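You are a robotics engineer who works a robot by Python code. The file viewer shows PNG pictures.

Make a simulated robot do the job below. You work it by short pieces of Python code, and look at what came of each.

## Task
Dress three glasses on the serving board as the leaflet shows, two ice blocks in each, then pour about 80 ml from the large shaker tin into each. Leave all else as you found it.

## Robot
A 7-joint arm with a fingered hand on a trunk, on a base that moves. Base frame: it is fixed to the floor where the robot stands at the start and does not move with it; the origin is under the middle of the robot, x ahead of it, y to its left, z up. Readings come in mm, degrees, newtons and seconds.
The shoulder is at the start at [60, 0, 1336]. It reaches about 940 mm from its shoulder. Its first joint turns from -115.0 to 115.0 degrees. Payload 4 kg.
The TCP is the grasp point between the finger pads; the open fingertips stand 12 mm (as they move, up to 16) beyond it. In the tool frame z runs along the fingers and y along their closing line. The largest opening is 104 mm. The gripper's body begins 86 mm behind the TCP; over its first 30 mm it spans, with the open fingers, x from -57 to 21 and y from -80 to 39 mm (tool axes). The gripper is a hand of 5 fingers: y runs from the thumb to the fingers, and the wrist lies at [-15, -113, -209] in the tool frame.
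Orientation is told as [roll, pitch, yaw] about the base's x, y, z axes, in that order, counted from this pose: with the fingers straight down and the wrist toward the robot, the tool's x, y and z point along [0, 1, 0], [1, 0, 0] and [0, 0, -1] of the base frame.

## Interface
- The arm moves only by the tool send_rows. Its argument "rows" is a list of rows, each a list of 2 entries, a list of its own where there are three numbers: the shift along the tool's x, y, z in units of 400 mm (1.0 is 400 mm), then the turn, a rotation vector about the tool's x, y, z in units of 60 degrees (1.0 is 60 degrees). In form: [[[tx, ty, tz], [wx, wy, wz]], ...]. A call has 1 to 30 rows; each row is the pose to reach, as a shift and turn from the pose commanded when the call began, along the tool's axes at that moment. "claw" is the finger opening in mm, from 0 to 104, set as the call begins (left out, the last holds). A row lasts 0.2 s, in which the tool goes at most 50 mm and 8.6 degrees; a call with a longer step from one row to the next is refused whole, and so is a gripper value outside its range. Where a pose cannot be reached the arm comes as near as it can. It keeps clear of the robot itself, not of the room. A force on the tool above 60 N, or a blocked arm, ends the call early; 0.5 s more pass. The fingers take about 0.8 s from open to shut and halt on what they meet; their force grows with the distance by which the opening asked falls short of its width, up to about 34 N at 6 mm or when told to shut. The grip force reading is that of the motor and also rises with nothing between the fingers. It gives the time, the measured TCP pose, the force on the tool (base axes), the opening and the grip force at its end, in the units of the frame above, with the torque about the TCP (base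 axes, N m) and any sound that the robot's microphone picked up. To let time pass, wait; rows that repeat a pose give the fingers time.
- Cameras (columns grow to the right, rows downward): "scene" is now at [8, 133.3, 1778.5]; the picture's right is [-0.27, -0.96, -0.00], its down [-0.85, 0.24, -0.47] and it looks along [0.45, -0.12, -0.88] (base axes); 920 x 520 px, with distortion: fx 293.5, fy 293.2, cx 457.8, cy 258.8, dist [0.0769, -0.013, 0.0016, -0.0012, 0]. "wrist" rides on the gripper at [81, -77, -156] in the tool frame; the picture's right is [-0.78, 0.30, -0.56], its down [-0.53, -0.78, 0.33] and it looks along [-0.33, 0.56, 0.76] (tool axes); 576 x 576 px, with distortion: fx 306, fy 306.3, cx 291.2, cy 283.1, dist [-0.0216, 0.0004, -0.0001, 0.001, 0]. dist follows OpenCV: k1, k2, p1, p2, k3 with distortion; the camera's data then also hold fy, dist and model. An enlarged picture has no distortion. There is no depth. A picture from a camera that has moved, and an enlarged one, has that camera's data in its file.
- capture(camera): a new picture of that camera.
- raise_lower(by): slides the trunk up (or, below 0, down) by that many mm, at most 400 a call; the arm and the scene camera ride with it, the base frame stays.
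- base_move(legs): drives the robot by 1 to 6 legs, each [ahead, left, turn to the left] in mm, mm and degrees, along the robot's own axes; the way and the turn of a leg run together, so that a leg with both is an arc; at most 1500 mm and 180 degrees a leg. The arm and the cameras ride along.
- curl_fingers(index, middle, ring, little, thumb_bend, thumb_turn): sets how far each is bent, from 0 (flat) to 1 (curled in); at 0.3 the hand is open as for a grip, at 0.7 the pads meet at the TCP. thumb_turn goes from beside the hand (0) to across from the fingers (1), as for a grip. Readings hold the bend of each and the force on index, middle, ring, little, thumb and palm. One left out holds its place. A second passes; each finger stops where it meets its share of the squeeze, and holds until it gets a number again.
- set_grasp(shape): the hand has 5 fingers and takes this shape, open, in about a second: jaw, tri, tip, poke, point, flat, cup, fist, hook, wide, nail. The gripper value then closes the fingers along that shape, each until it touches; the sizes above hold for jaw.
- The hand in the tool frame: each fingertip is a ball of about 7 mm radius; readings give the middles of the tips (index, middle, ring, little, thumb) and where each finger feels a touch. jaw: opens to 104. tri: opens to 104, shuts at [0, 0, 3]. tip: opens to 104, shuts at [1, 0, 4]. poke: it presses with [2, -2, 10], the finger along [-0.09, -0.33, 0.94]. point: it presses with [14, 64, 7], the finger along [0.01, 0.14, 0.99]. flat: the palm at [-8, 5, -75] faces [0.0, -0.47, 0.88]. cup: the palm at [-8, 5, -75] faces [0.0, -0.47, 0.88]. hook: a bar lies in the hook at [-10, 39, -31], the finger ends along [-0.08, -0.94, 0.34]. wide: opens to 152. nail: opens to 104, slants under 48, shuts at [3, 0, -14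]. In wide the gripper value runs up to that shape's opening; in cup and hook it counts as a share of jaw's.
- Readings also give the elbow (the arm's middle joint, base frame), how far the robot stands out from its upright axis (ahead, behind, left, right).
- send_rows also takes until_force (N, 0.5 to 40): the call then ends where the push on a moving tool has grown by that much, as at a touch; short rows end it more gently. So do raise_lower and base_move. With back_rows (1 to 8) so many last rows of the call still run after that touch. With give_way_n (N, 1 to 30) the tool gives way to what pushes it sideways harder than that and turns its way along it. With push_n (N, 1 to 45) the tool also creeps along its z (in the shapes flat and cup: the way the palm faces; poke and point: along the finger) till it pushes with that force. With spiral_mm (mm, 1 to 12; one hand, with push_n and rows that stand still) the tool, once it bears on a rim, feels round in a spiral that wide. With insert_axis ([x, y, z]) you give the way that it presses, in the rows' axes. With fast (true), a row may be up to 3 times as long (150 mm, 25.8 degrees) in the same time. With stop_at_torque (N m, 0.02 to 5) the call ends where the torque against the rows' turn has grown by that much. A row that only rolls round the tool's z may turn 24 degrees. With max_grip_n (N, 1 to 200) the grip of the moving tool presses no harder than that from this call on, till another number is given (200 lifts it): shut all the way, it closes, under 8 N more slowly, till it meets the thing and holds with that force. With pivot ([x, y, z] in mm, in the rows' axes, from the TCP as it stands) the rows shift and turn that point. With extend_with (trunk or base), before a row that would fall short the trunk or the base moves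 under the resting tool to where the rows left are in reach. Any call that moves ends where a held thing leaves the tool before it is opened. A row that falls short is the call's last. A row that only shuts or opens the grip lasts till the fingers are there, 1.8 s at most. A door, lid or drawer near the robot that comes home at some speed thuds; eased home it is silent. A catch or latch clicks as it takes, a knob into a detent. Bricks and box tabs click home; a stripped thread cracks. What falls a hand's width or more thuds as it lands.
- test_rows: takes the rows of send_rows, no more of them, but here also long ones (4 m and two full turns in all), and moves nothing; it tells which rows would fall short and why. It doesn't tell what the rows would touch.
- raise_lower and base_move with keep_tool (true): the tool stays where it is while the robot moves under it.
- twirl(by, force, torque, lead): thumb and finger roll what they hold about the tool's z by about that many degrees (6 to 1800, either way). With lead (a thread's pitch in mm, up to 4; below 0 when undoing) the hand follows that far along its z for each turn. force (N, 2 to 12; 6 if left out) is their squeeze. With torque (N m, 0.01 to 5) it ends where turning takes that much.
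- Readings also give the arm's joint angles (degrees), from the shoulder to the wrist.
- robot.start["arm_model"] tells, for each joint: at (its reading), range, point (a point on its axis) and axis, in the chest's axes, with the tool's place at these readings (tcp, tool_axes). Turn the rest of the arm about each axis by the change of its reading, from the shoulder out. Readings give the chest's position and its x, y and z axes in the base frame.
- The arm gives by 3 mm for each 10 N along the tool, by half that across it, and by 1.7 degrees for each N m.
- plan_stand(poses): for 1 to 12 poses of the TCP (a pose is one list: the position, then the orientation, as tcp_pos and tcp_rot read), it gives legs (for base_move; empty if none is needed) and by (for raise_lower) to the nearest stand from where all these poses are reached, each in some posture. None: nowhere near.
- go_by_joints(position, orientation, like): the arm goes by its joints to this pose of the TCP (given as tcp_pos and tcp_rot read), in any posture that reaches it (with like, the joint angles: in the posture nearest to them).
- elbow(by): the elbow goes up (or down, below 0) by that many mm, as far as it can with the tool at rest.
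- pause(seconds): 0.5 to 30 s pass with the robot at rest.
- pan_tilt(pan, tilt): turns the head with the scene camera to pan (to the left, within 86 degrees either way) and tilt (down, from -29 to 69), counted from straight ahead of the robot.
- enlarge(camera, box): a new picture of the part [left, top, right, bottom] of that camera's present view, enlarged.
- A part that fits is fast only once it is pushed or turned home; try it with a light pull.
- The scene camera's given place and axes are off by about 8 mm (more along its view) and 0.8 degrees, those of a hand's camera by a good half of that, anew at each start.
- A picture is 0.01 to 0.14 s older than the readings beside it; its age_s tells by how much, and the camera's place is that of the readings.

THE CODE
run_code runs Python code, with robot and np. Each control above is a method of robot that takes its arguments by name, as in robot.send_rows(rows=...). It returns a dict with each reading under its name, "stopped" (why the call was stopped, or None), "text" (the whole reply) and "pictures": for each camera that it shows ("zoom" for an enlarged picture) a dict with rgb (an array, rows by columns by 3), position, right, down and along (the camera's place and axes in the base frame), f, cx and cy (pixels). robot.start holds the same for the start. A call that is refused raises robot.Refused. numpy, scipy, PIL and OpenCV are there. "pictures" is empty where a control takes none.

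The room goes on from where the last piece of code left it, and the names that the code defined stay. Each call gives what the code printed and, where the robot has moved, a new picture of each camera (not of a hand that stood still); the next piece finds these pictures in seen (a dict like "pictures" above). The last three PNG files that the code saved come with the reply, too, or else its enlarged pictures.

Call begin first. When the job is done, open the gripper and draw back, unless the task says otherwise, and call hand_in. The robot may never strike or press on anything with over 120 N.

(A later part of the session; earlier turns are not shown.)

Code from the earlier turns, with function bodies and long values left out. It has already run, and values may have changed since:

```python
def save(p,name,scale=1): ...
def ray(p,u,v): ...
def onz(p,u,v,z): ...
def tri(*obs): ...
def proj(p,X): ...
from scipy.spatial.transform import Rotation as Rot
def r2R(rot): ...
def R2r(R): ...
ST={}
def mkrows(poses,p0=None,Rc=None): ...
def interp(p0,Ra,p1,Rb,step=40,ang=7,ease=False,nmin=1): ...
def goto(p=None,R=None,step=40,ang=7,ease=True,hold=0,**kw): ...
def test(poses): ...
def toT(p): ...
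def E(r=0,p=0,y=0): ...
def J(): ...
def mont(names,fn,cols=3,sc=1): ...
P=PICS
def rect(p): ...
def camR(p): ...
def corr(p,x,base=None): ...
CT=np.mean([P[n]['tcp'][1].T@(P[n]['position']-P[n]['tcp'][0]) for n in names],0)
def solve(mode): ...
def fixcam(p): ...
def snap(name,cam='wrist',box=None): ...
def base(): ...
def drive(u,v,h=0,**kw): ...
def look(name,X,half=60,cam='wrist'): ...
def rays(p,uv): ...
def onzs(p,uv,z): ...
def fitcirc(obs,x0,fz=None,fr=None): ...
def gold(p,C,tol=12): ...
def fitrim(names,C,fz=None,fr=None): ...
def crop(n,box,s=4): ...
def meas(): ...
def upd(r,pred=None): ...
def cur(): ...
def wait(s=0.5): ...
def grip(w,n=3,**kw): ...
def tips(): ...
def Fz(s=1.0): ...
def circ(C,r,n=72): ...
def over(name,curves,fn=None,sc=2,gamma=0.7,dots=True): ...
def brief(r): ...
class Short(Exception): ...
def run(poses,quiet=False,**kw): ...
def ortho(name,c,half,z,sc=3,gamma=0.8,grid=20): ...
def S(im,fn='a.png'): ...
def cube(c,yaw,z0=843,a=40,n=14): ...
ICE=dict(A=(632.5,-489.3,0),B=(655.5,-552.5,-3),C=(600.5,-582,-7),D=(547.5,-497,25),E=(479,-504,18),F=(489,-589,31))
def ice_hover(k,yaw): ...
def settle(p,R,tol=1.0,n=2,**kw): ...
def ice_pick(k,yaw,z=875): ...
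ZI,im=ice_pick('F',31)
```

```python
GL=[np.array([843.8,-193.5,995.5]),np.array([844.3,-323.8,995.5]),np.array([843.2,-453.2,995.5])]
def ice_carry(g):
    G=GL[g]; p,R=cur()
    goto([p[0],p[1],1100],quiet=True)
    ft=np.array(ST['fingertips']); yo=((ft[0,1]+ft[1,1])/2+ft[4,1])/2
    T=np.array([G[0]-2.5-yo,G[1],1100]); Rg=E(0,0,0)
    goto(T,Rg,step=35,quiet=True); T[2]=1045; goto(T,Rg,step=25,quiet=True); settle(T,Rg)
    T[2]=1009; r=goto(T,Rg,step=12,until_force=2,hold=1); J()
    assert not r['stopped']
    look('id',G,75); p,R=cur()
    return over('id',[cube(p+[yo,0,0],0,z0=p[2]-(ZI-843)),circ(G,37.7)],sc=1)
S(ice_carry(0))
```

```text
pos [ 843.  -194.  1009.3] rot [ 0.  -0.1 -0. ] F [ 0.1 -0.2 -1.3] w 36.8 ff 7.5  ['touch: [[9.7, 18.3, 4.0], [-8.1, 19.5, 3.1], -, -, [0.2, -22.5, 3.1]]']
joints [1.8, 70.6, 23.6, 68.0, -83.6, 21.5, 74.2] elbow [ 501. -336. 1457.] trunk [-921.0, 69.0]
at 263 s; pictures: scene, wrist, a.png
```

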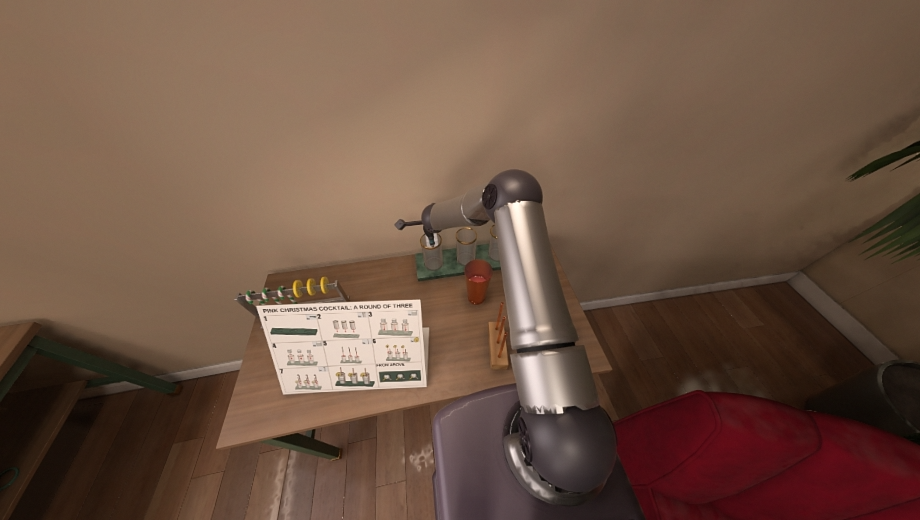

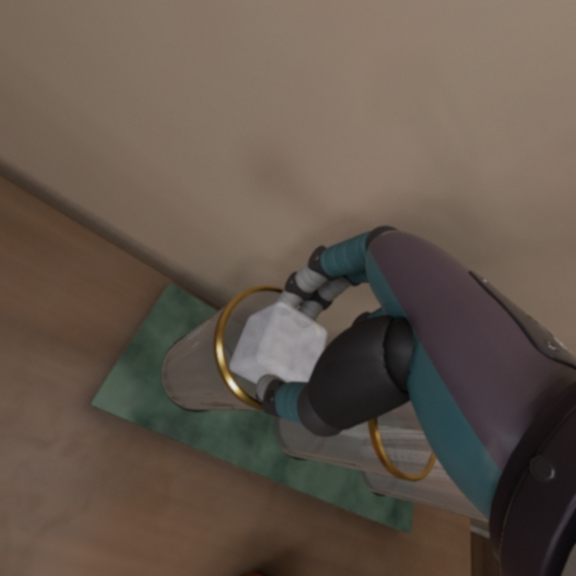

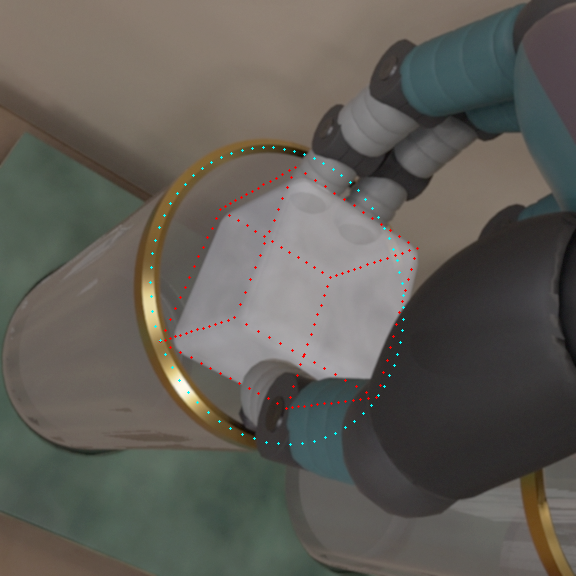

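```python
def ice_drop(g,z0):
    G=GL[g]
    p,R=cur(); run([(p+[0,0,-1.5],R)]*2,quiet=True)
    r=grip(54,n=5)
    p,R=cur(); goto(p+[0,0,60],step=25,quiet=True); goto(p+[60,-75,90]*np.array([0.4,1,1]),quiet=True); wait()
    look('iv',G+[0,0,-70],100)
    return over('iv',[cube(G+[-2.5,0,0],0,z0=z0),circ(G,37.7)],sc=1)
S(ice_drop(0,859))
```

```text
pos [ 844.9 -193.1 1010.8] rot [-0.2  0.  -0. ] F [-3.4  0.5  4.7] w 49.4 ff 0.1  ['mean force: [-0.55, -0.44, 3.92]', 'touch: [-, -, -, -, [-1.3, -33.3, 9.6]]', 'heard: thud']
   tips [[7.8, 29.9, 3.1], [-9.2, 31.7, 2.7], [-26.0, -6.3, -57.9], [-36.1, -8.6, -64.2], [0.0, -31.9, 2.8]] ff [0.0, 0.0, 0.1, 0.0, 8.3, 0.0]
at 270 s; pictures: scene, wrist, a.png
```

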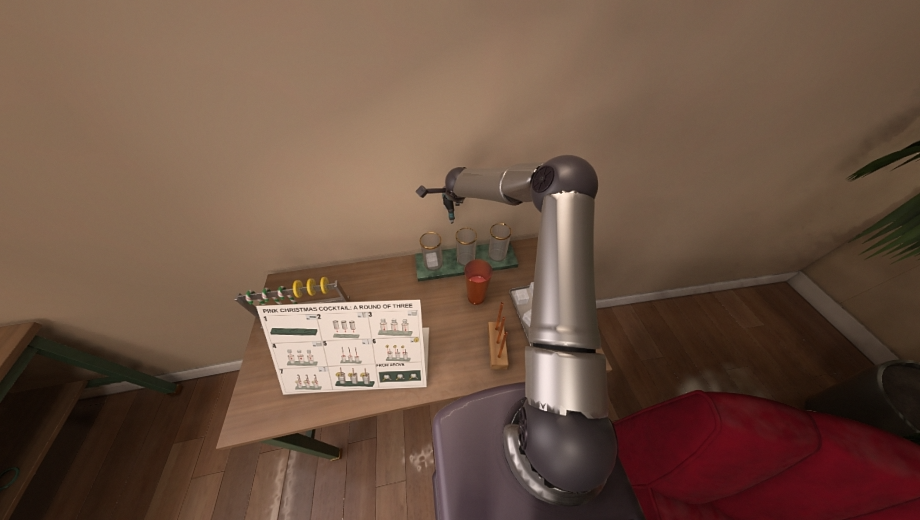

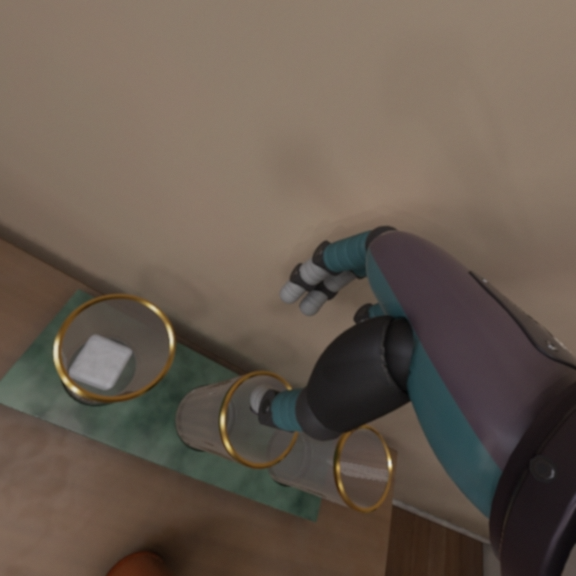

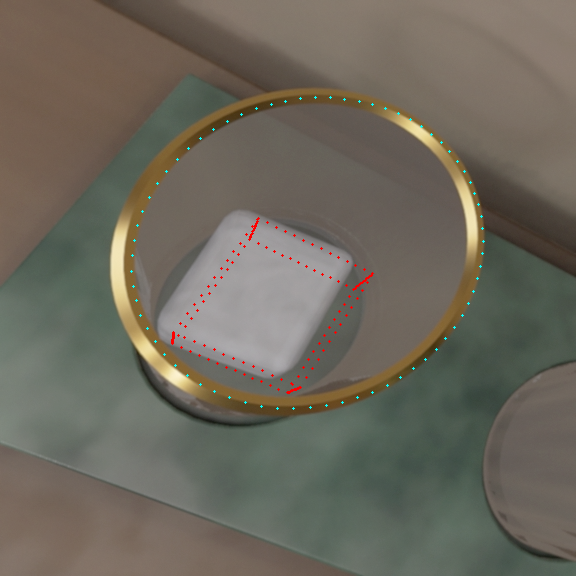

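```python
for G in GL: G[2]=999
def ice_carry(g):
    G=GL[g]; p,R=cur()
    goto([p[0],p[1],1100],quiet=True)
    ft=np.array(ST['fingertips']); yo=((ft[0,1]+ft[1,1])/2+ft[4,1])/2
    T=np.array([G[0]-2.5-yo,G[1],1100]); Rg=E(0,0,0)
    goto(T,Rg,step=35,quiet=True); T[2]=1048; goto(T,Rg,step=25,quiet=True); settle(T,Rg)
    T[2]=1012.5; r=goto(T,Rg,step=12,until_force=2,hold=1); J()
    assert not r['stopped']
    look('id',G,75); p,R=cur()
    return over('id',[cube(p+[yo,0,0],0,z0=p[2]-(ZI-843)),circ(G,37.7)],sc=1)
def ice_drop(g,z0):
    G=GL[g]
    r=grip(54,n=5)
    p,R=cur(); goto(p+[0,0,60],step=25,quiet=True); goto(p+[20,-75,90],quiet=True); wait()
    look('iv',G+[0,0,-70],100)
    return over('iv',[cube(G+[-2.5,0,0],0,z0=z0),circ(G,37.7)],sc=1)
print(test([(np.array([479,-504,1090]),E(0,0,108)),(np.array([479,-504,875]),E(0,0,108))]))
S(ice_hover('E',108))
```

```text
every row is in reach
fingertips at the last pose, as now bent (base frame): [[614.0, -240.0, 872.0], [626.0, -228.0, 872.0], [666.0, -249.0, 931.0], [676.0, -241.0, 938.0], [666.0, -286.0, 873.0]]
pos [ 477.8 -504.1  915.4] rot [  0.  -0. 108.] F [0.2 0.  0.3] w 61.1 ff 0.0  
joints [82.9, 102.6, 65.3, 87.5, -64.6, 75.1, -111.2] elbow [ 214. -663. 1271.] trunk [-929.0, 61.0]
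[[8.3, 37.4, 4.4], [-8.3, 36.6, 4.6], [-24.7, -7.0, -54.8], [-37.5, -8.1, -61.7], [0.3, -38.3, 2.7]]
at 279 s; pictures: scene, wrist, a.png
```

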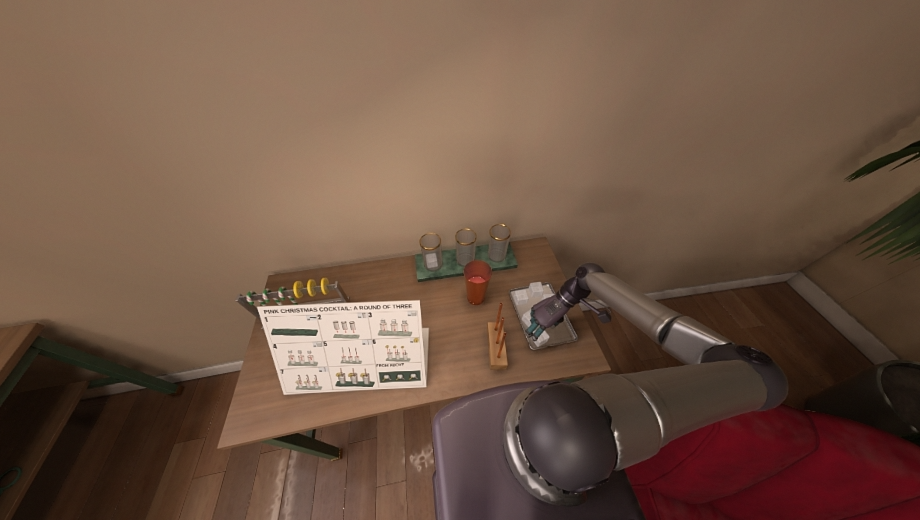

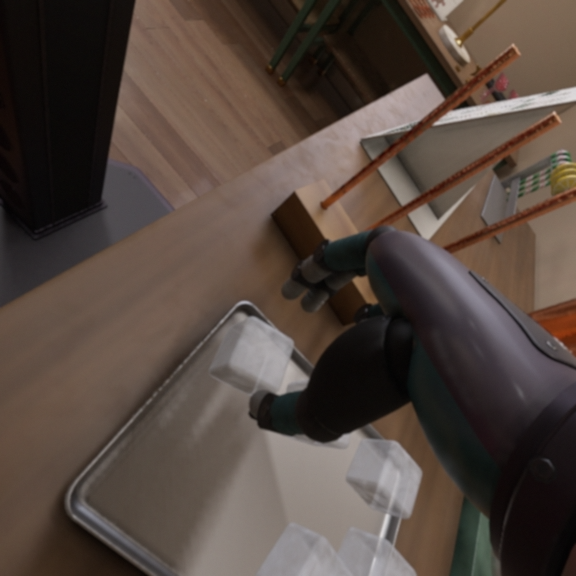

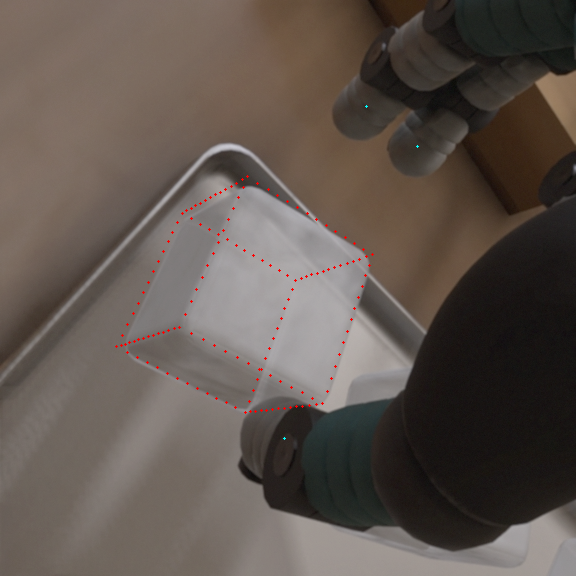

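```python
ZI,im1=ice_pick('E',108)
im2=ice_carry(1); S(np.hstack([im1,im2]))
```

```text
pos [ 479.6 -503.5  874.8] rot [  0.   -0.  108.1] F [-0.4  0.3  0. ] w 61.1 ff 0.0  
pos [ 479.8 -503.1  874.6] rot [  0.1  -0.1 108.1] F [-0.5  0.1  0.1] w 36.4 ff 8.1  ['mean force: [0.06, -0.08, -0.19]', 'touch: [[9.5, 19.9, 4.2], [-8.2, 20.2, 3.7], -, -, [0.4, -22.1, 2.7]]']
   tips [[9.4, 25.0, 4.7], [-8.5, 24.9, 4.5], [-25.7, -5.9, -64.4], [-36.4, -5.9, -68.7], [-0.5, -28.5, 3.1]] ff [3.8, 3.8, 0.0, 0.1, 7.6, 0.0]
pos [ 480.  -503.4  924.5] rot [  0.   -0.1 108.1] F [-0.1  0.2 -0.6] w 36.2 ff 8.6  ['touch: [[8.5, 20.2, 4.4], [-7.5, 19.9, 3.9], -, -, [-0.6, -22.2, 2.6]]']
(array([ 0.16, -0.06, -0.5 ]), array([-0.037,  0.039, -0.01 ])) [[9.4, 25.0, 4.7], [-8.5, 24.9, 4.5], [-25.0, -3.8, -64.3], [-36.8, -6.2, -70.0], [1.3, -28.6, 3.5]] [4.1, 3.8, 0.1, 0.0, 7.9, 0.0]
pos [ 844.  -326.  1010.4] rot [ 0.   0.1 -0. ] F [ 0.4 -1.2 -0.7] w 37.7 ff 7.5  ['touch: [[8.2, 20.6, 3.2], [-8.5, 18.4, 2.6], -, -, [2.0, -22.4, 3.6]]']
joints [15.6, 69.3, 23.6, 70.9, -75.7, 13.9, 56.6] elbow [ 484. -411. 1466.] trunk [-921.0, 69.0]
at 298 s; pictures: scene, wrist, a.png
```

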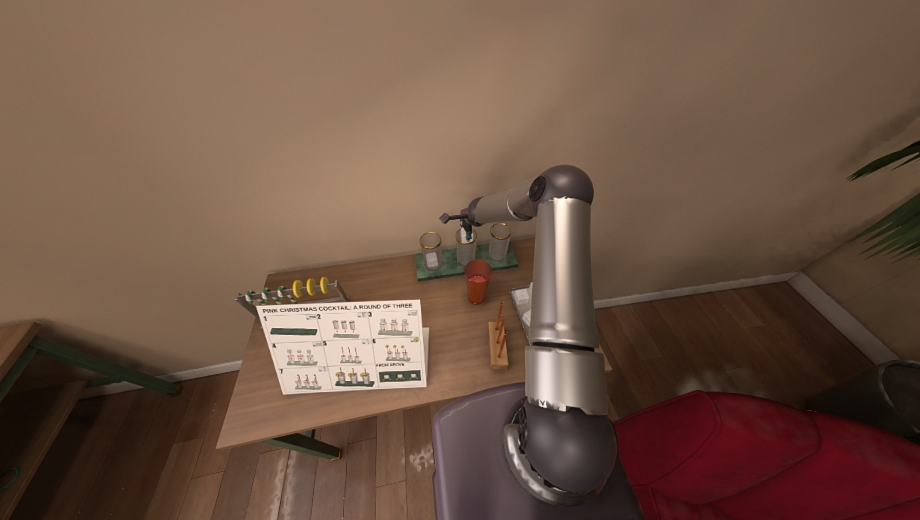

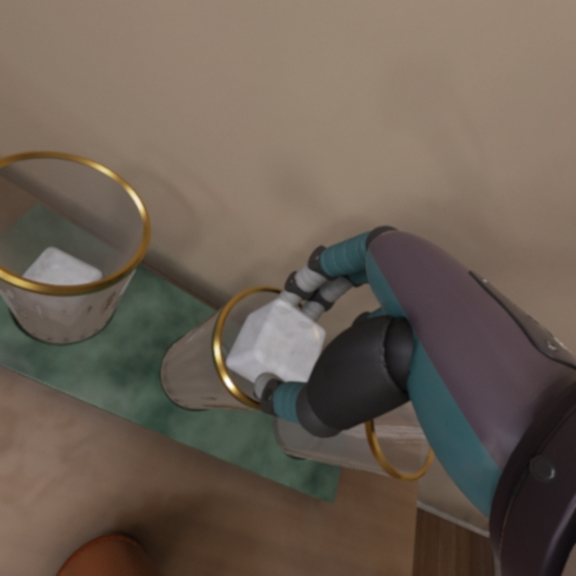

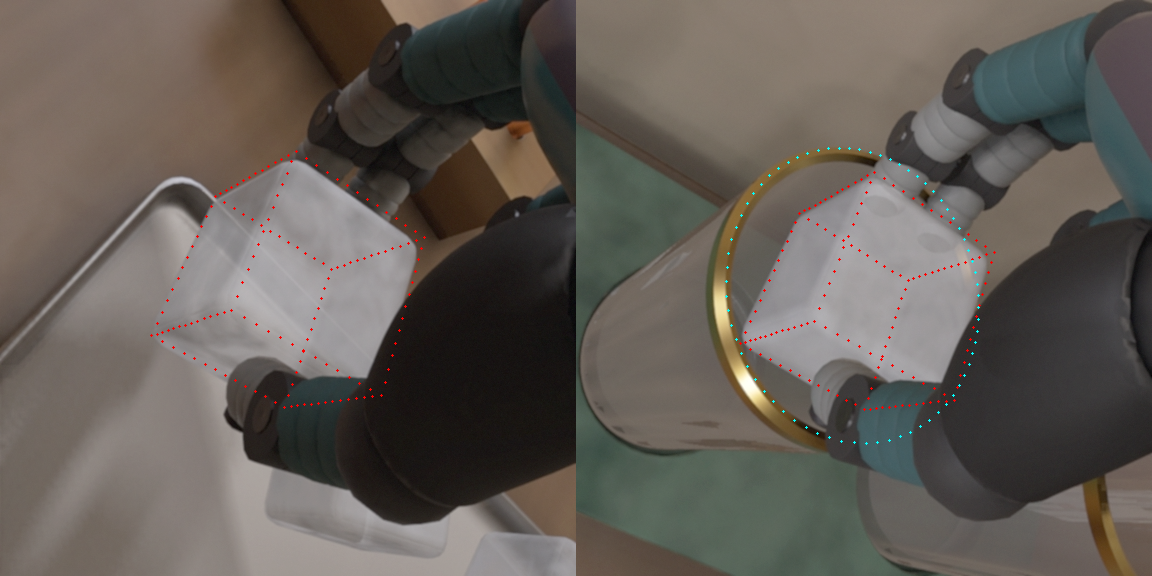

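```python
for G in GL: G[2]=996.5
p,R=cur(); settle(np.array([843.8,-324,1012.5]),E(0,0,0)); print(cur()[0])
im1=ice_drop(1,859)
im2=ice_hover('D',25); S(np.hstack([im1,im2]))
```

```text
[ 843.59283994 -324.25983398 1012.68      ]
pos [ 843.5 -324.4 1013. ] rot [ 0.   0.1 -0. ] F [-0.4  0.7 -0.3] w 53.8 ff 0.0  ['mean force: [0.04, -0.05, -0.1]', 'heard: thud']
   tips [[9.1, 33.3, 3.4], [-8.3, 33.0, 4.0], [-24.7, -7.3, -55.3], [-36.4, -7.6, -61.9], [0.6, -34.1, 2.7]] ff [0.0, 0.0, 0.0, 0.0, 0.2, 0.0]
pos [ 548.  -496.1  915. ] rot [-0.  -0.1 25. ] F [-1.  -0.4  0.5] w 59.1 ff 0.1  
joints [68.2, 75.6, 30.6, 105.5, -74.4, -7.9, -11.2] elbow [ 296. -640. 1430.] trunk [-921.0, 69.0]
[[7.5, 36.5, 4.5], [-8.1, 37.0, 3.7], [-24.7, -7.3, -55.3], [-36.4, -7.6, -61.9], [0.0, -37.7, 2.8]]
at 310 s; pictures: scene, wrist, a.png
```

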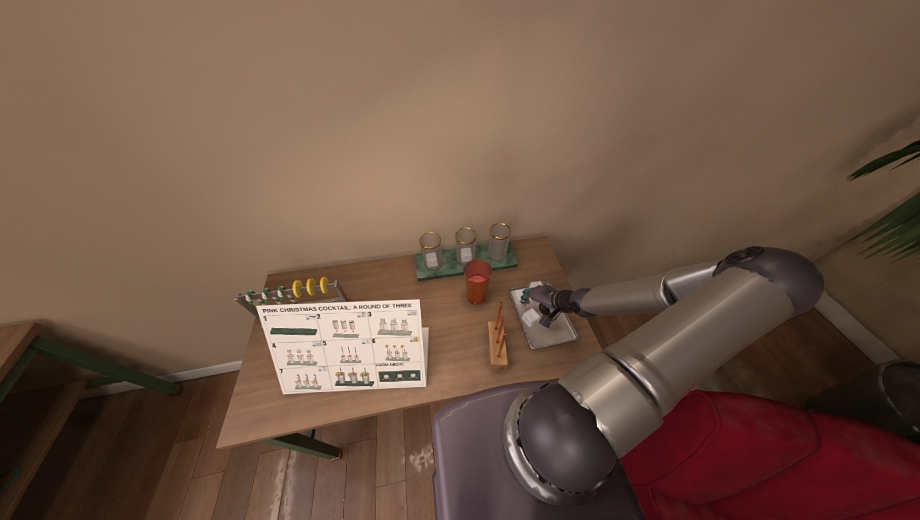

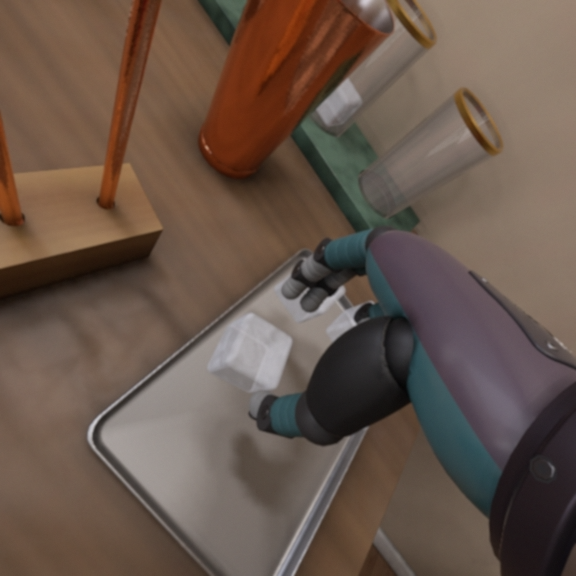

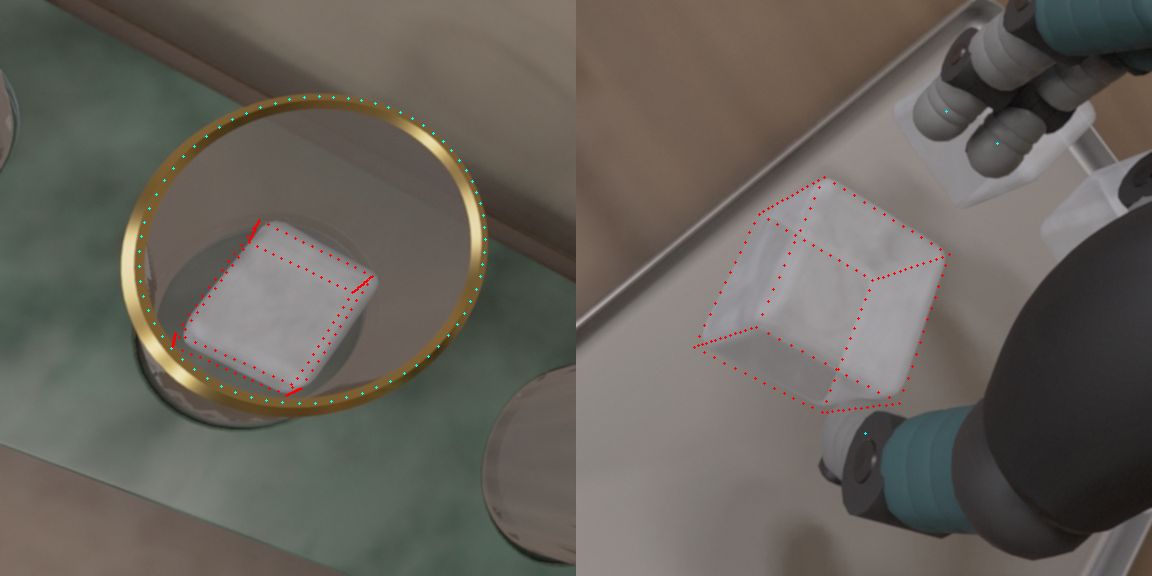

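```python
def ice_all(k,yaw,g,z0):
    global ZI
    ZI,im1=ice_pick(k,yaw)
    assert ST['finger_force']>5 and 30<ST['gripper_width']<45
    im2=ice_carry(g)
    assert ST['finger_force']>5 and 30<ST['gripper_width']<45
    ft=np.array(ST['fingertips']); yo=((ft[0,1]+ft[1,1])/2+ft[4,1])/2
    settle(np.array([GL[g][0]-2.5-yo,GL[g][1],1012.5]),E(0,0,0),tol=1.2)
    im3=ice_drop(g,z0)
    return np.hstack([im2,im3])
im=ice_all('D',25,2,859)
im2=ice_hover('C',83); S(np.hstack([im,im2]))
```

```text
pos [ 547.9 -497.3  875.4] rot [ 0.2  0.1 25. ] F [0.4 0.2 0.1] w 59.1 ff 0.1  
pos [ 548.2 -497.6  875.7] rot [ 0.3  0.1 25.1] F [-0.3 -0.7 -0.1] w 38.2 ff 8.1  ['mean force: [-0.03, -0.06, 0.05]', 'touch: [[8.2, 19.5, 3.6], [-9.2, 20.2, 3.5], -, -, [0.6, -21.2, 3.8]]']
   tips [[7.7, 24.6, 3.8], [-9.1, 24.7, 3.5], [-25.7, -6.1, -64.0], [-36.5, -6.5, -69.1], [-0.3, -28.0, 2.8]] ff [3.4, 3.6, 0.0, 0.0, 7.0, 0.0]
pos [ 548.2 -496.7  925.1] rot [ 0.3  0.2 25.1] F [-0.3  0.5 -1.3] w 38.2 ff 8.4  ['touch: [[8.8, 19.7, 3.8], [-9.2, 19.8, 3.9], -, -, [0.2, -22.0, 3.1]]']
(array([ 0.06, -0.15, -0.49]), array([-0.011,  0.049,  0.   ])) [[7.7, 24.6, 3.8], [-9.1, 24.7, 3.5], [-25.1, -5.2, -64.5], [-37.1, -4.9, -70.2], [-0.3, -28.0, 2.8]] [3.4, 3.5, 0.0, 0.0, 6.9, 0.0]
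pos [ 842.2 -453.4 1012.4] rot [-0.1 -0.  -0. ] F [-0.8 -0.7  0.1] w 37.9 ff 8.5  ['touch: [[8.4, 20.3, 3.6], [-9.1, 19.7, 4.1], -, -, [0.1, -21.8, 2.6]]']
joints [33.7, 74.5, 36.0, 66.4, -66.2, 16.8, 27.1] elbow [ 450. -511. 1433.] trunk [-921.0, 69.0]
pos [ 842.1 -453.6 1012.4] rot [-0.1 -0.1 -0.1] F [-0.6  0.3  0.2] w 53.3 ff 0.1  ['mean force: [-0.07, 0.04, -0.09]', 'heard: thud']
   tips [[7.8, 34.4, 3.4], [-9.1, 34.1, 3.9], [-24.6, -7.9, -56.3], [-36.7, -7.8, -61.2], [0.2, -35.2, 3.7]] ff [0.0, 0.0, 0.0, 0.0, 0.1, 0.1]
pos [ 600.9 -581.5  915.4] rot [ 0.1  0.  83. ] F [ 0.8 -0.  -0.2] w 58.9 ff 0.0  
joints [71.0, 103.7, 72.1, 59.4, -54.5, 73.4, -105.0] elbow [ 281. -645. 1260.] trunk [-921.0, 69.0]
[[9.5, 37.1, 4.2], [-8.3, 37.1, 4.6], [-24.6, -7.9, -56.3], [-36.7, -7.8, -61.2], [-0.5, -37.9, 2.9]]
at 340 s; pictures: scene, wrist, a.png
```

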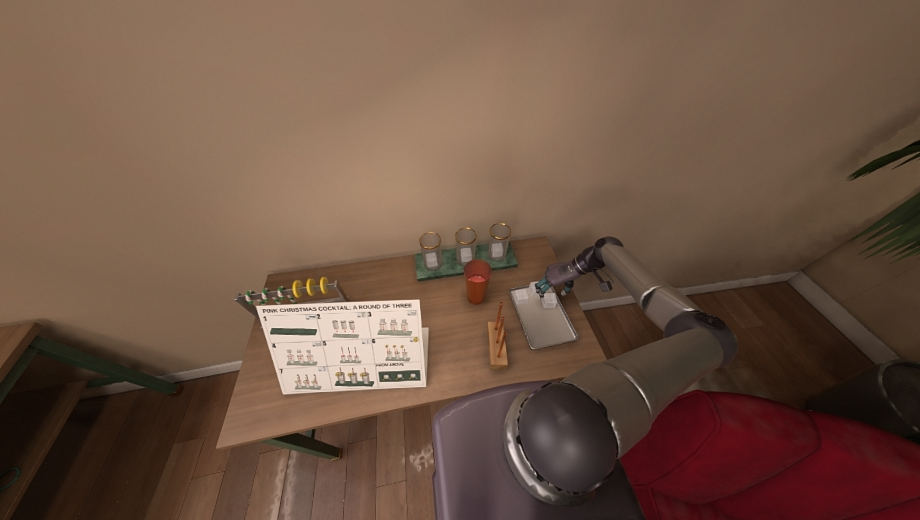

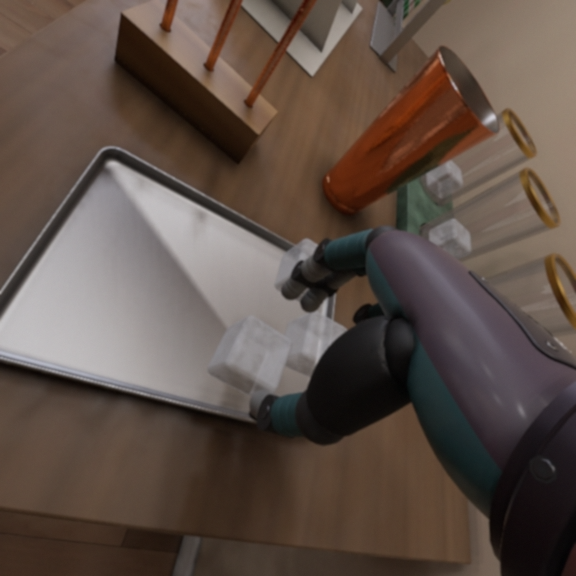

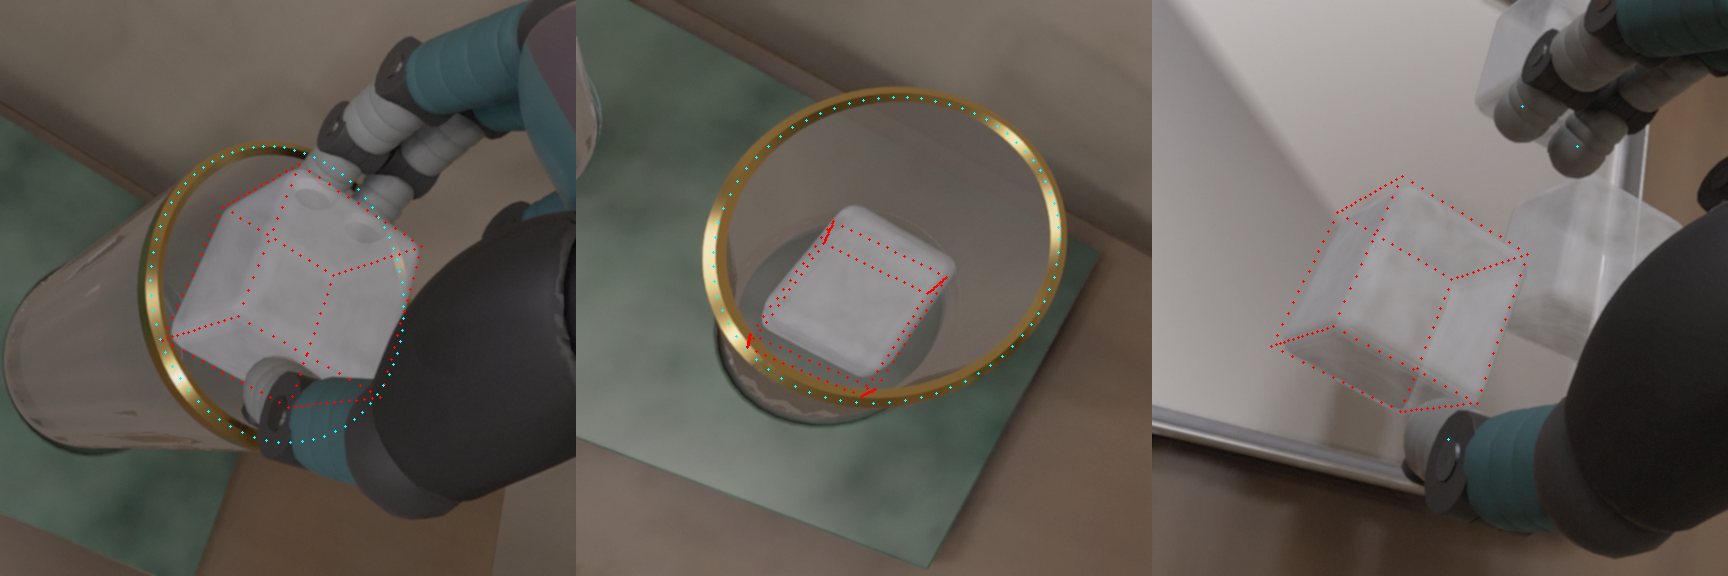

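```python
im=ice_all('C',83,0,899)
im2=ice_hover('B',-3); S(np.hstack([im,im2]))
```

```text
pos [ 600.5 -582.1  875.3] rot [ 0.1  0.  83. ] F [ 0.7  0.1 -0.8] w 58.9 ff 0.1  
pos [ 600.4 -582.   875.4] rot [ 0.1  0.1 83. ] F [ 0.5  0.6 -0.3] w 37.7 ff 8.3  ['mean force: [0.0, -0.04, -0.09]', 'touch: [[8.8, 20.1, 3.7], [-9.1, 20.3, 4.1], -, -, [-0.3, -21.6, 2.4]]']
   tips [[8.9, 25.8, 3.9], [-9.8, 25.2, 4.1], [-25.0, -6.1, -64.3], [-37.6, -6.8, -70.0], [-0.1, -28.5, 2.8]] ff [3.8, 3.6, 0.1, 0.0, 7.3, 0.0]
pos [ 600.4 -582.4  925.5] rot [ 0.2  0.1 83. ] F [ 0.7 -0.9 -0.2] w 37.8 ff 8.0  ['touch: [[8.7, 19.6, 3.9], [-8.9, 20.1, 3.9], -, -, [0.6, -21.6, 3.5]]']
(array([-0.03,  0.2 , -0.65]), array([ 0.005, -0.013,  0.01 ])) [[8.9, 25.8, 3.9], [-9.8, 25.2, 4.1], [-25.0, -5.1, -64.7], [-36.6, -6.1, -71.8], [-0.1, -28.5, 2.8]] [3.7, 3.5, 0.1, 0.0, 7.3, 0.0]
pos [ 842.9 -193.5 1013.1] rot [-0.1  0.  -0.1] F [-0.3 -0.4 -0.7] w 37.9 ff 8.3  ['touch: [[9.0, 20.1, 3.8], [-7.7, 19.9, 3.6], -, -, [0.4, -21.7, 3.6]]']
joints [-5.3, 68.7, 11.1, 67.8, -67.7, 15.3, 68.4] elbow [ 493. -293. 1470.] trunk [-926.0, 64.0]
pos [ 843.  -193.4 1013.4] rot [-0.1  0.  -0.1] F [-0.4  0.3 -0.5] w 53.4 ff 0.0  ['mean force: [-0.16, 0.0, -0.24]']
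   tips [[8.9, 34.0, 4.2], [-8.0, 33.5, 4.1], [-25.1, -7.0, -56.2], [-37.5, -7.4, -61.9], [-0.4, -35.0, 2.9]] ff [0.1, 0.1, 0.1, 0.1, 0.0, 0.1]
pos [ 655.9 -552.5  914.6] rot [ 0.1 -0.  -3. ] F [-0.4 -1.4  0.5] w 58.0 ff 0.0  
joints [34.9, 71.4, 2.6, 90.7, -48.9, -21.6, 20.2] elbow [ 441. -514. 1457.] trunk [-926.0, 64.0]
[[8.5, 37.1, 4.2], [-8.1, 37.4, 3.9], [-25.1, -7.0, -56.2], [-37.5, -7.4, -61.9], [0.0, -36.5, 2.9]]
at 369 s; pictures: scene, wrist, a.png
```

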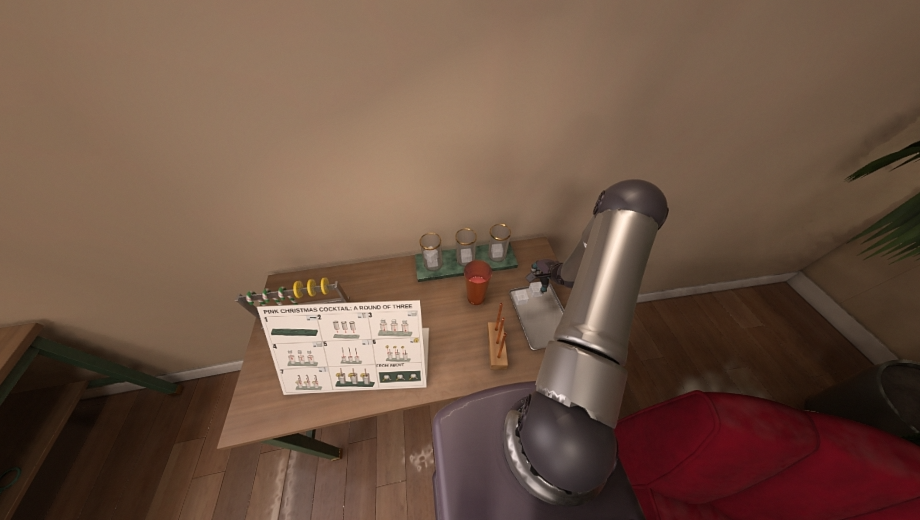

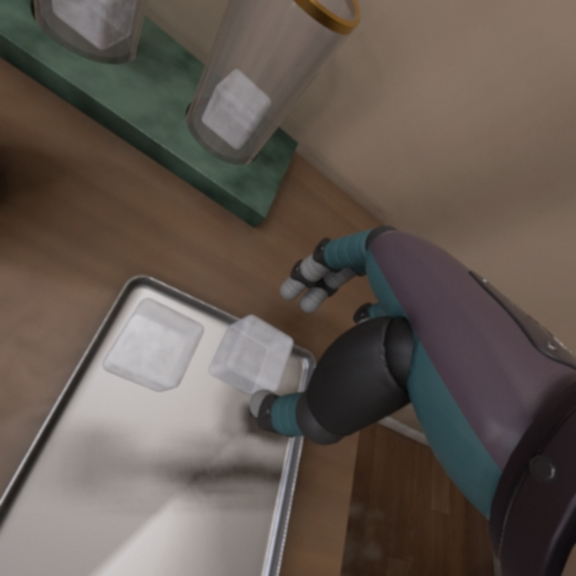

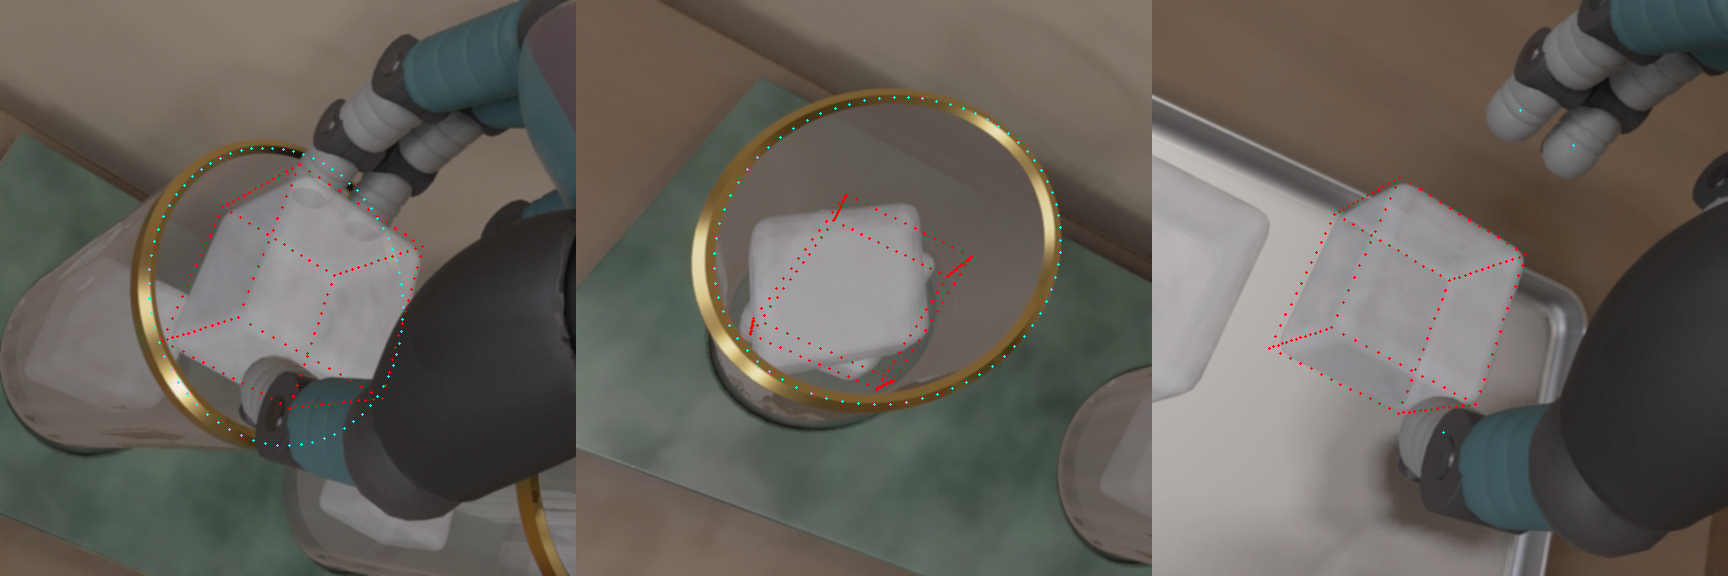

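```python
im=ice_all('B',-3,1,899)
im2=ice_hover('A',90); S(np.hstack([im,im2]))
```

```text
pos [ 655.1 -552.3  875. ] rot [ 0.1 -0.  -3.1] F [-0.6 -0.4 -0.3] w 58.0 ff 0.1  
pos [ 654.9 -552.3  875. ] rot [ 0.2 -0.1 -3.1] F [0.  1.1 0.2] w 39.7 ff 7.8  ['mean force: [0.07, 0.17, 0.11]', 'touch: [[9.5, 21.5, 4.3], [-7.9, 20.8, 3.2], -, -, [-0.2, -21.1, 1.9]]']
   tips [[9.9, 25.5, 4.2], [-7.3, 26.4, 3.2], [-24.6, -6.2, -63.8], [-36.8, -7.2, -68.7], [-0.5, -26.7, 1.8]] ff [3.5, 3.3, 0.1, 0.0, 6.9, 0.0]
pos [ 655.1 -552.3  925.4] rot [ 0.2 -0.1 -3.2] F [ 0.4 -0.7 -0.3] w 39.7 ff 7.9  ['touch: [[7.9, 20.4, 4.3], [-8.2, 20.7, 2.7], -, -, [0.2, -20.8, 2.7]]']
(array([ 0.15, -0.03, -0.56]), array([-0.013, -0.005,  0.   ])) [[9.9, 25.5, 4.2], [-7.3, 26.4, 3.2], [-25.1, -4.3, -65.5], [-37.6, -4.6, -70.0], [-0.5, -26.7, 1.8]] [3.5, 3.2, 0.0, 0.0, 6.8, 0.0]
pos [ 842.3 -324.1 1012.4] rot [-0.1 -0.   0. ] F [ 0.  -0.7 -1.1] w 37.1 ff 7.6  ['touch: [[9.2, 19.8, 4.0], [-8.7, 20.8, 2.5], -, -, [0.2, -20.8, 3.3]]']
joints [17.8, 70.4, 27.6, 71.2, -82.7, 16.3, 60.2] elbow [ 486. -422. 1464.] trunk [-926.0, 64.0]
pos [ 842.3 -324.4 1012.3] rot [-0.1 -0.   0.1] F [ 0.4 -0.4 -0.2] w 54.2 ff 0.1  ['mean force: [0.0, -0.13, -0.2]']
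   tips [[7.6, 34.3, 4.6], [-9.3, 33.8, 4.6], [-24.6, -6.7, -54.8], [-36.6, -7.7, -61.9], [0.5, -35.2, 2.3]] ff [0.0, 0.0, 0.1, 0.1, 0.0, 0.0]
pos [ 632.7 -488.8  914.8] rot [ 0.  -0.2 90. ] F [-0.4  0.2 -0.5] w 60.4 ff 0.0  
joints [63.4, 103.6, 71.9, 64.7, -55.3, 70.0, -100.3] elbow [ 325. -626. 1255.] trunk [-919.0, 71.0]
[[7.6, 37.4, 4.1], [-9.4, 37.5, 3.0], [-24.6, -6.7, -54.8], [-36.6, -7.7, -61.9], [-0.5, -38.0, 3.0]]
at 398 s; pictures: scene, wrist, a.png
```

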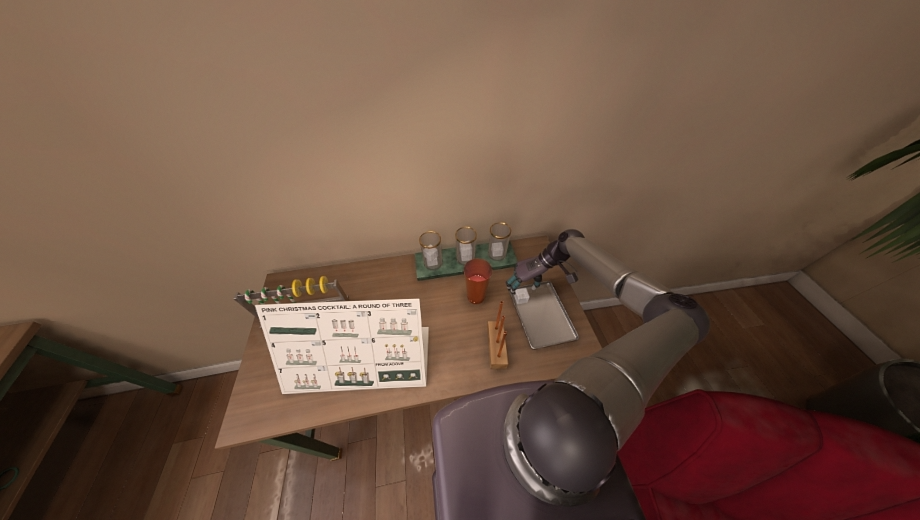

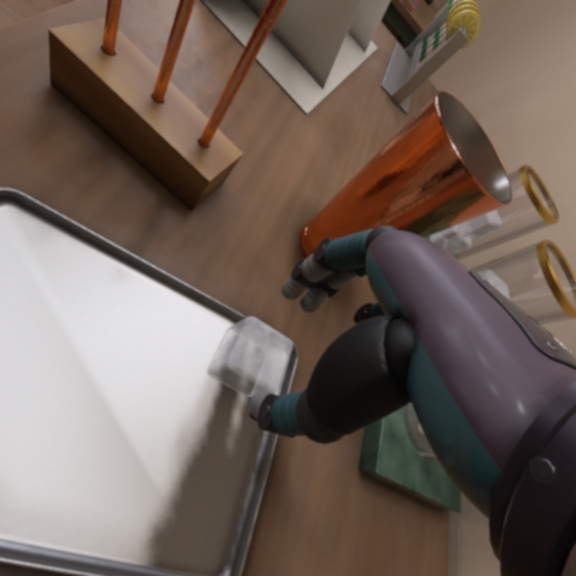

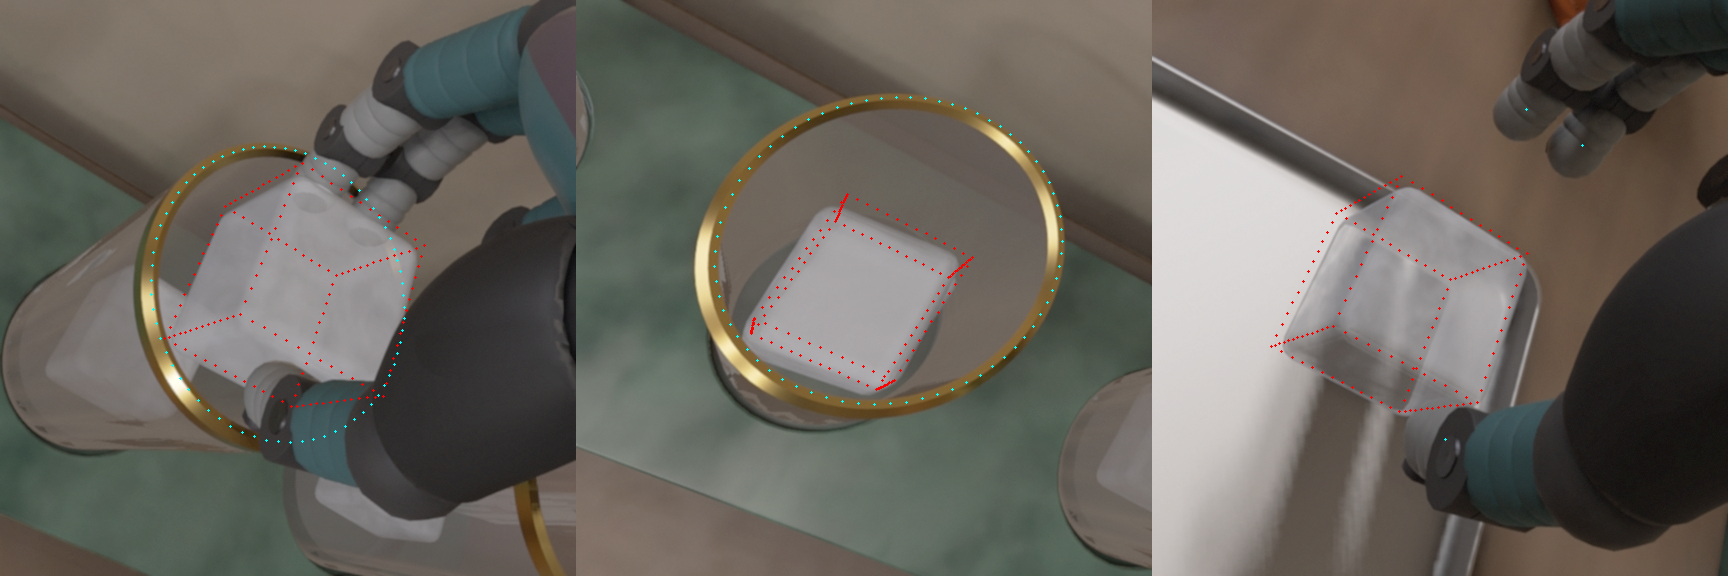

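```python
im=ice_all('A',90,2,899); S(im,'b.png')
goto([760,-450,1130],E(0,0,0),claw=20)
drive(150,-320)
def camto(C,R):
    return np.array(C,float)-R@CT
Rv=E(0,20,0)
for g in (2,1,0):
    T=camto([GL[g][0]-22,GL[g][1],1250],Rv); print(T)
    goto(T,Rv); wait(); look(f't{g}',GL[g]+[0,0,-40],55)
J()
S(np.hstack([ortho(f't{g}',GL[g],50,939,sc=6,grid=10) for g in range(3)]),'a.png')
```

```text
pos [ 632.5 -489.8  874.5] rot [ 0.1  0.1 89.9] F [0.1 0.3 0.6] w 60.4 ff 0.0  
pos [ 632.4 -490.1  874.1] rot [ 0.1  0.1 89.8] F [0.2 0.4 0.5] w 37.1 ff 8.4  ['mean force: [-0.06, -0.19, -0.04]', 'touch: [[9.8, 20.0, 4.5], [-8.3, 20.5, 3.8], -, -, [-0.3, -22.3, 2.6]]']
   tips [[9.0, 25.2, 3.8], [-8.3, 24.4, 4.4], [-24.2, -6.3, -63.6], [-35.9, -5.2, -70.1], [0.2, -27.9, 3.3]] ff [3.9, 3.8, 0.0, 0.1, 7.7, 0.1]
pos [ 632.1 -490.1  923.9] rot [ 0.2  0.1 89.8] F [-0.6 -0.5  0.1] w 37.1 ff 7.8  ['touch: [[9.7, 20.2, 3.9], [-8.0, 20.0, 3.8], -, -, [0.1, -21.7, 3.0]]']
(array([ 0.02,  0.13, -0.4 ]), array([-0.027,  0.012,  0.   ])) [[7.4, 25.8, 4.3], [-8.3, 24.4, 4.4], [-24.7, -3.9, -64.7], [-36.9, -6.2, -70.4], [1.9, -27.8, 2.8]] [3.9, 3.6, 0.1, 0.0, 7.4, 0.1]
pos [ 842.4 -452.2 1012. ] rot [0.  0.  0.1] F [-0.4  0.2  0.1] w 36.7 ff 8.5  ['touch: [[9.4, 19.5, 4.3], [-8.2, 19.0, 3.9], -, -, [2.1, -23.1, 2.5]]']
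joints [33.5, 72.1, 35.2, 67.4, -60.4, 16.9, 23.0] elbow [ 448. -507. 1435.] trunk [-908.0, 82.0]
pos [ 842.3 -451.7 1011.8] rot [ 0.1 -0.   0.1] F [ 0.2 -0.1 -0.2] w 54.3 ff 0.0  ['mean force: [-0.12, -0.06, -0.27]']
   tips [[9.2, 33.5, 4.3], [-8.7, 34.0, 3.9], [-24.8, -7.0, -56.9], [-37.4, -8.6, -61.8], [-0.1, -36.3, 2.9]] ff [0.0, 0.1, 0.0, 0.0, 0.1, 0.1]
pos [ 760.4 -450.3 1130.2] rot [ 0.  -0.   0.1] F [ 0.5 -0.6  0.8] w 20.6 ff 0.2  
pos [ 800.1 -447.5 1132.5] rot [ 0.1 -0.1  0.2] F [ 0.2  0.5 -0.3] w 20.7 ff 0.1  
base (array([ 151.5, -323.5]), 0.4)
[ 841.23810821 -534.42974324 1076.81764744]
pos [ 843.5 -532.  1076.6] rot [ 0.3 20.   0.1] F [ 0.3 -0.6 -0.5] w 20.7 ff 0.1  
[ 842.33810821 -405.02974324 1076.81764744]
pos [ 840.7 -408.1 1075.6] rot [-0.4 19.9 -0.2] F [-0.9 -0.3 -0.6] w 20.7 ff 0.0  
[ 841.83810821 -274.72974324 1076.81764744]
pos [ 841.5 -275.1 1076.6] rot [ 0.1 20.  -0. ] F [ 0.4 -0.3 -0.4] w 20.7 ff 0.0  
joints [17.8, 66.4, 41.4, 63.8, -51.5, 48.4, 29.1] elbow [ 516. -419. 1467.] trunk [-908.0, 82.0]
at 431 s; pictures: scene, wrist, b.png, a.png
```

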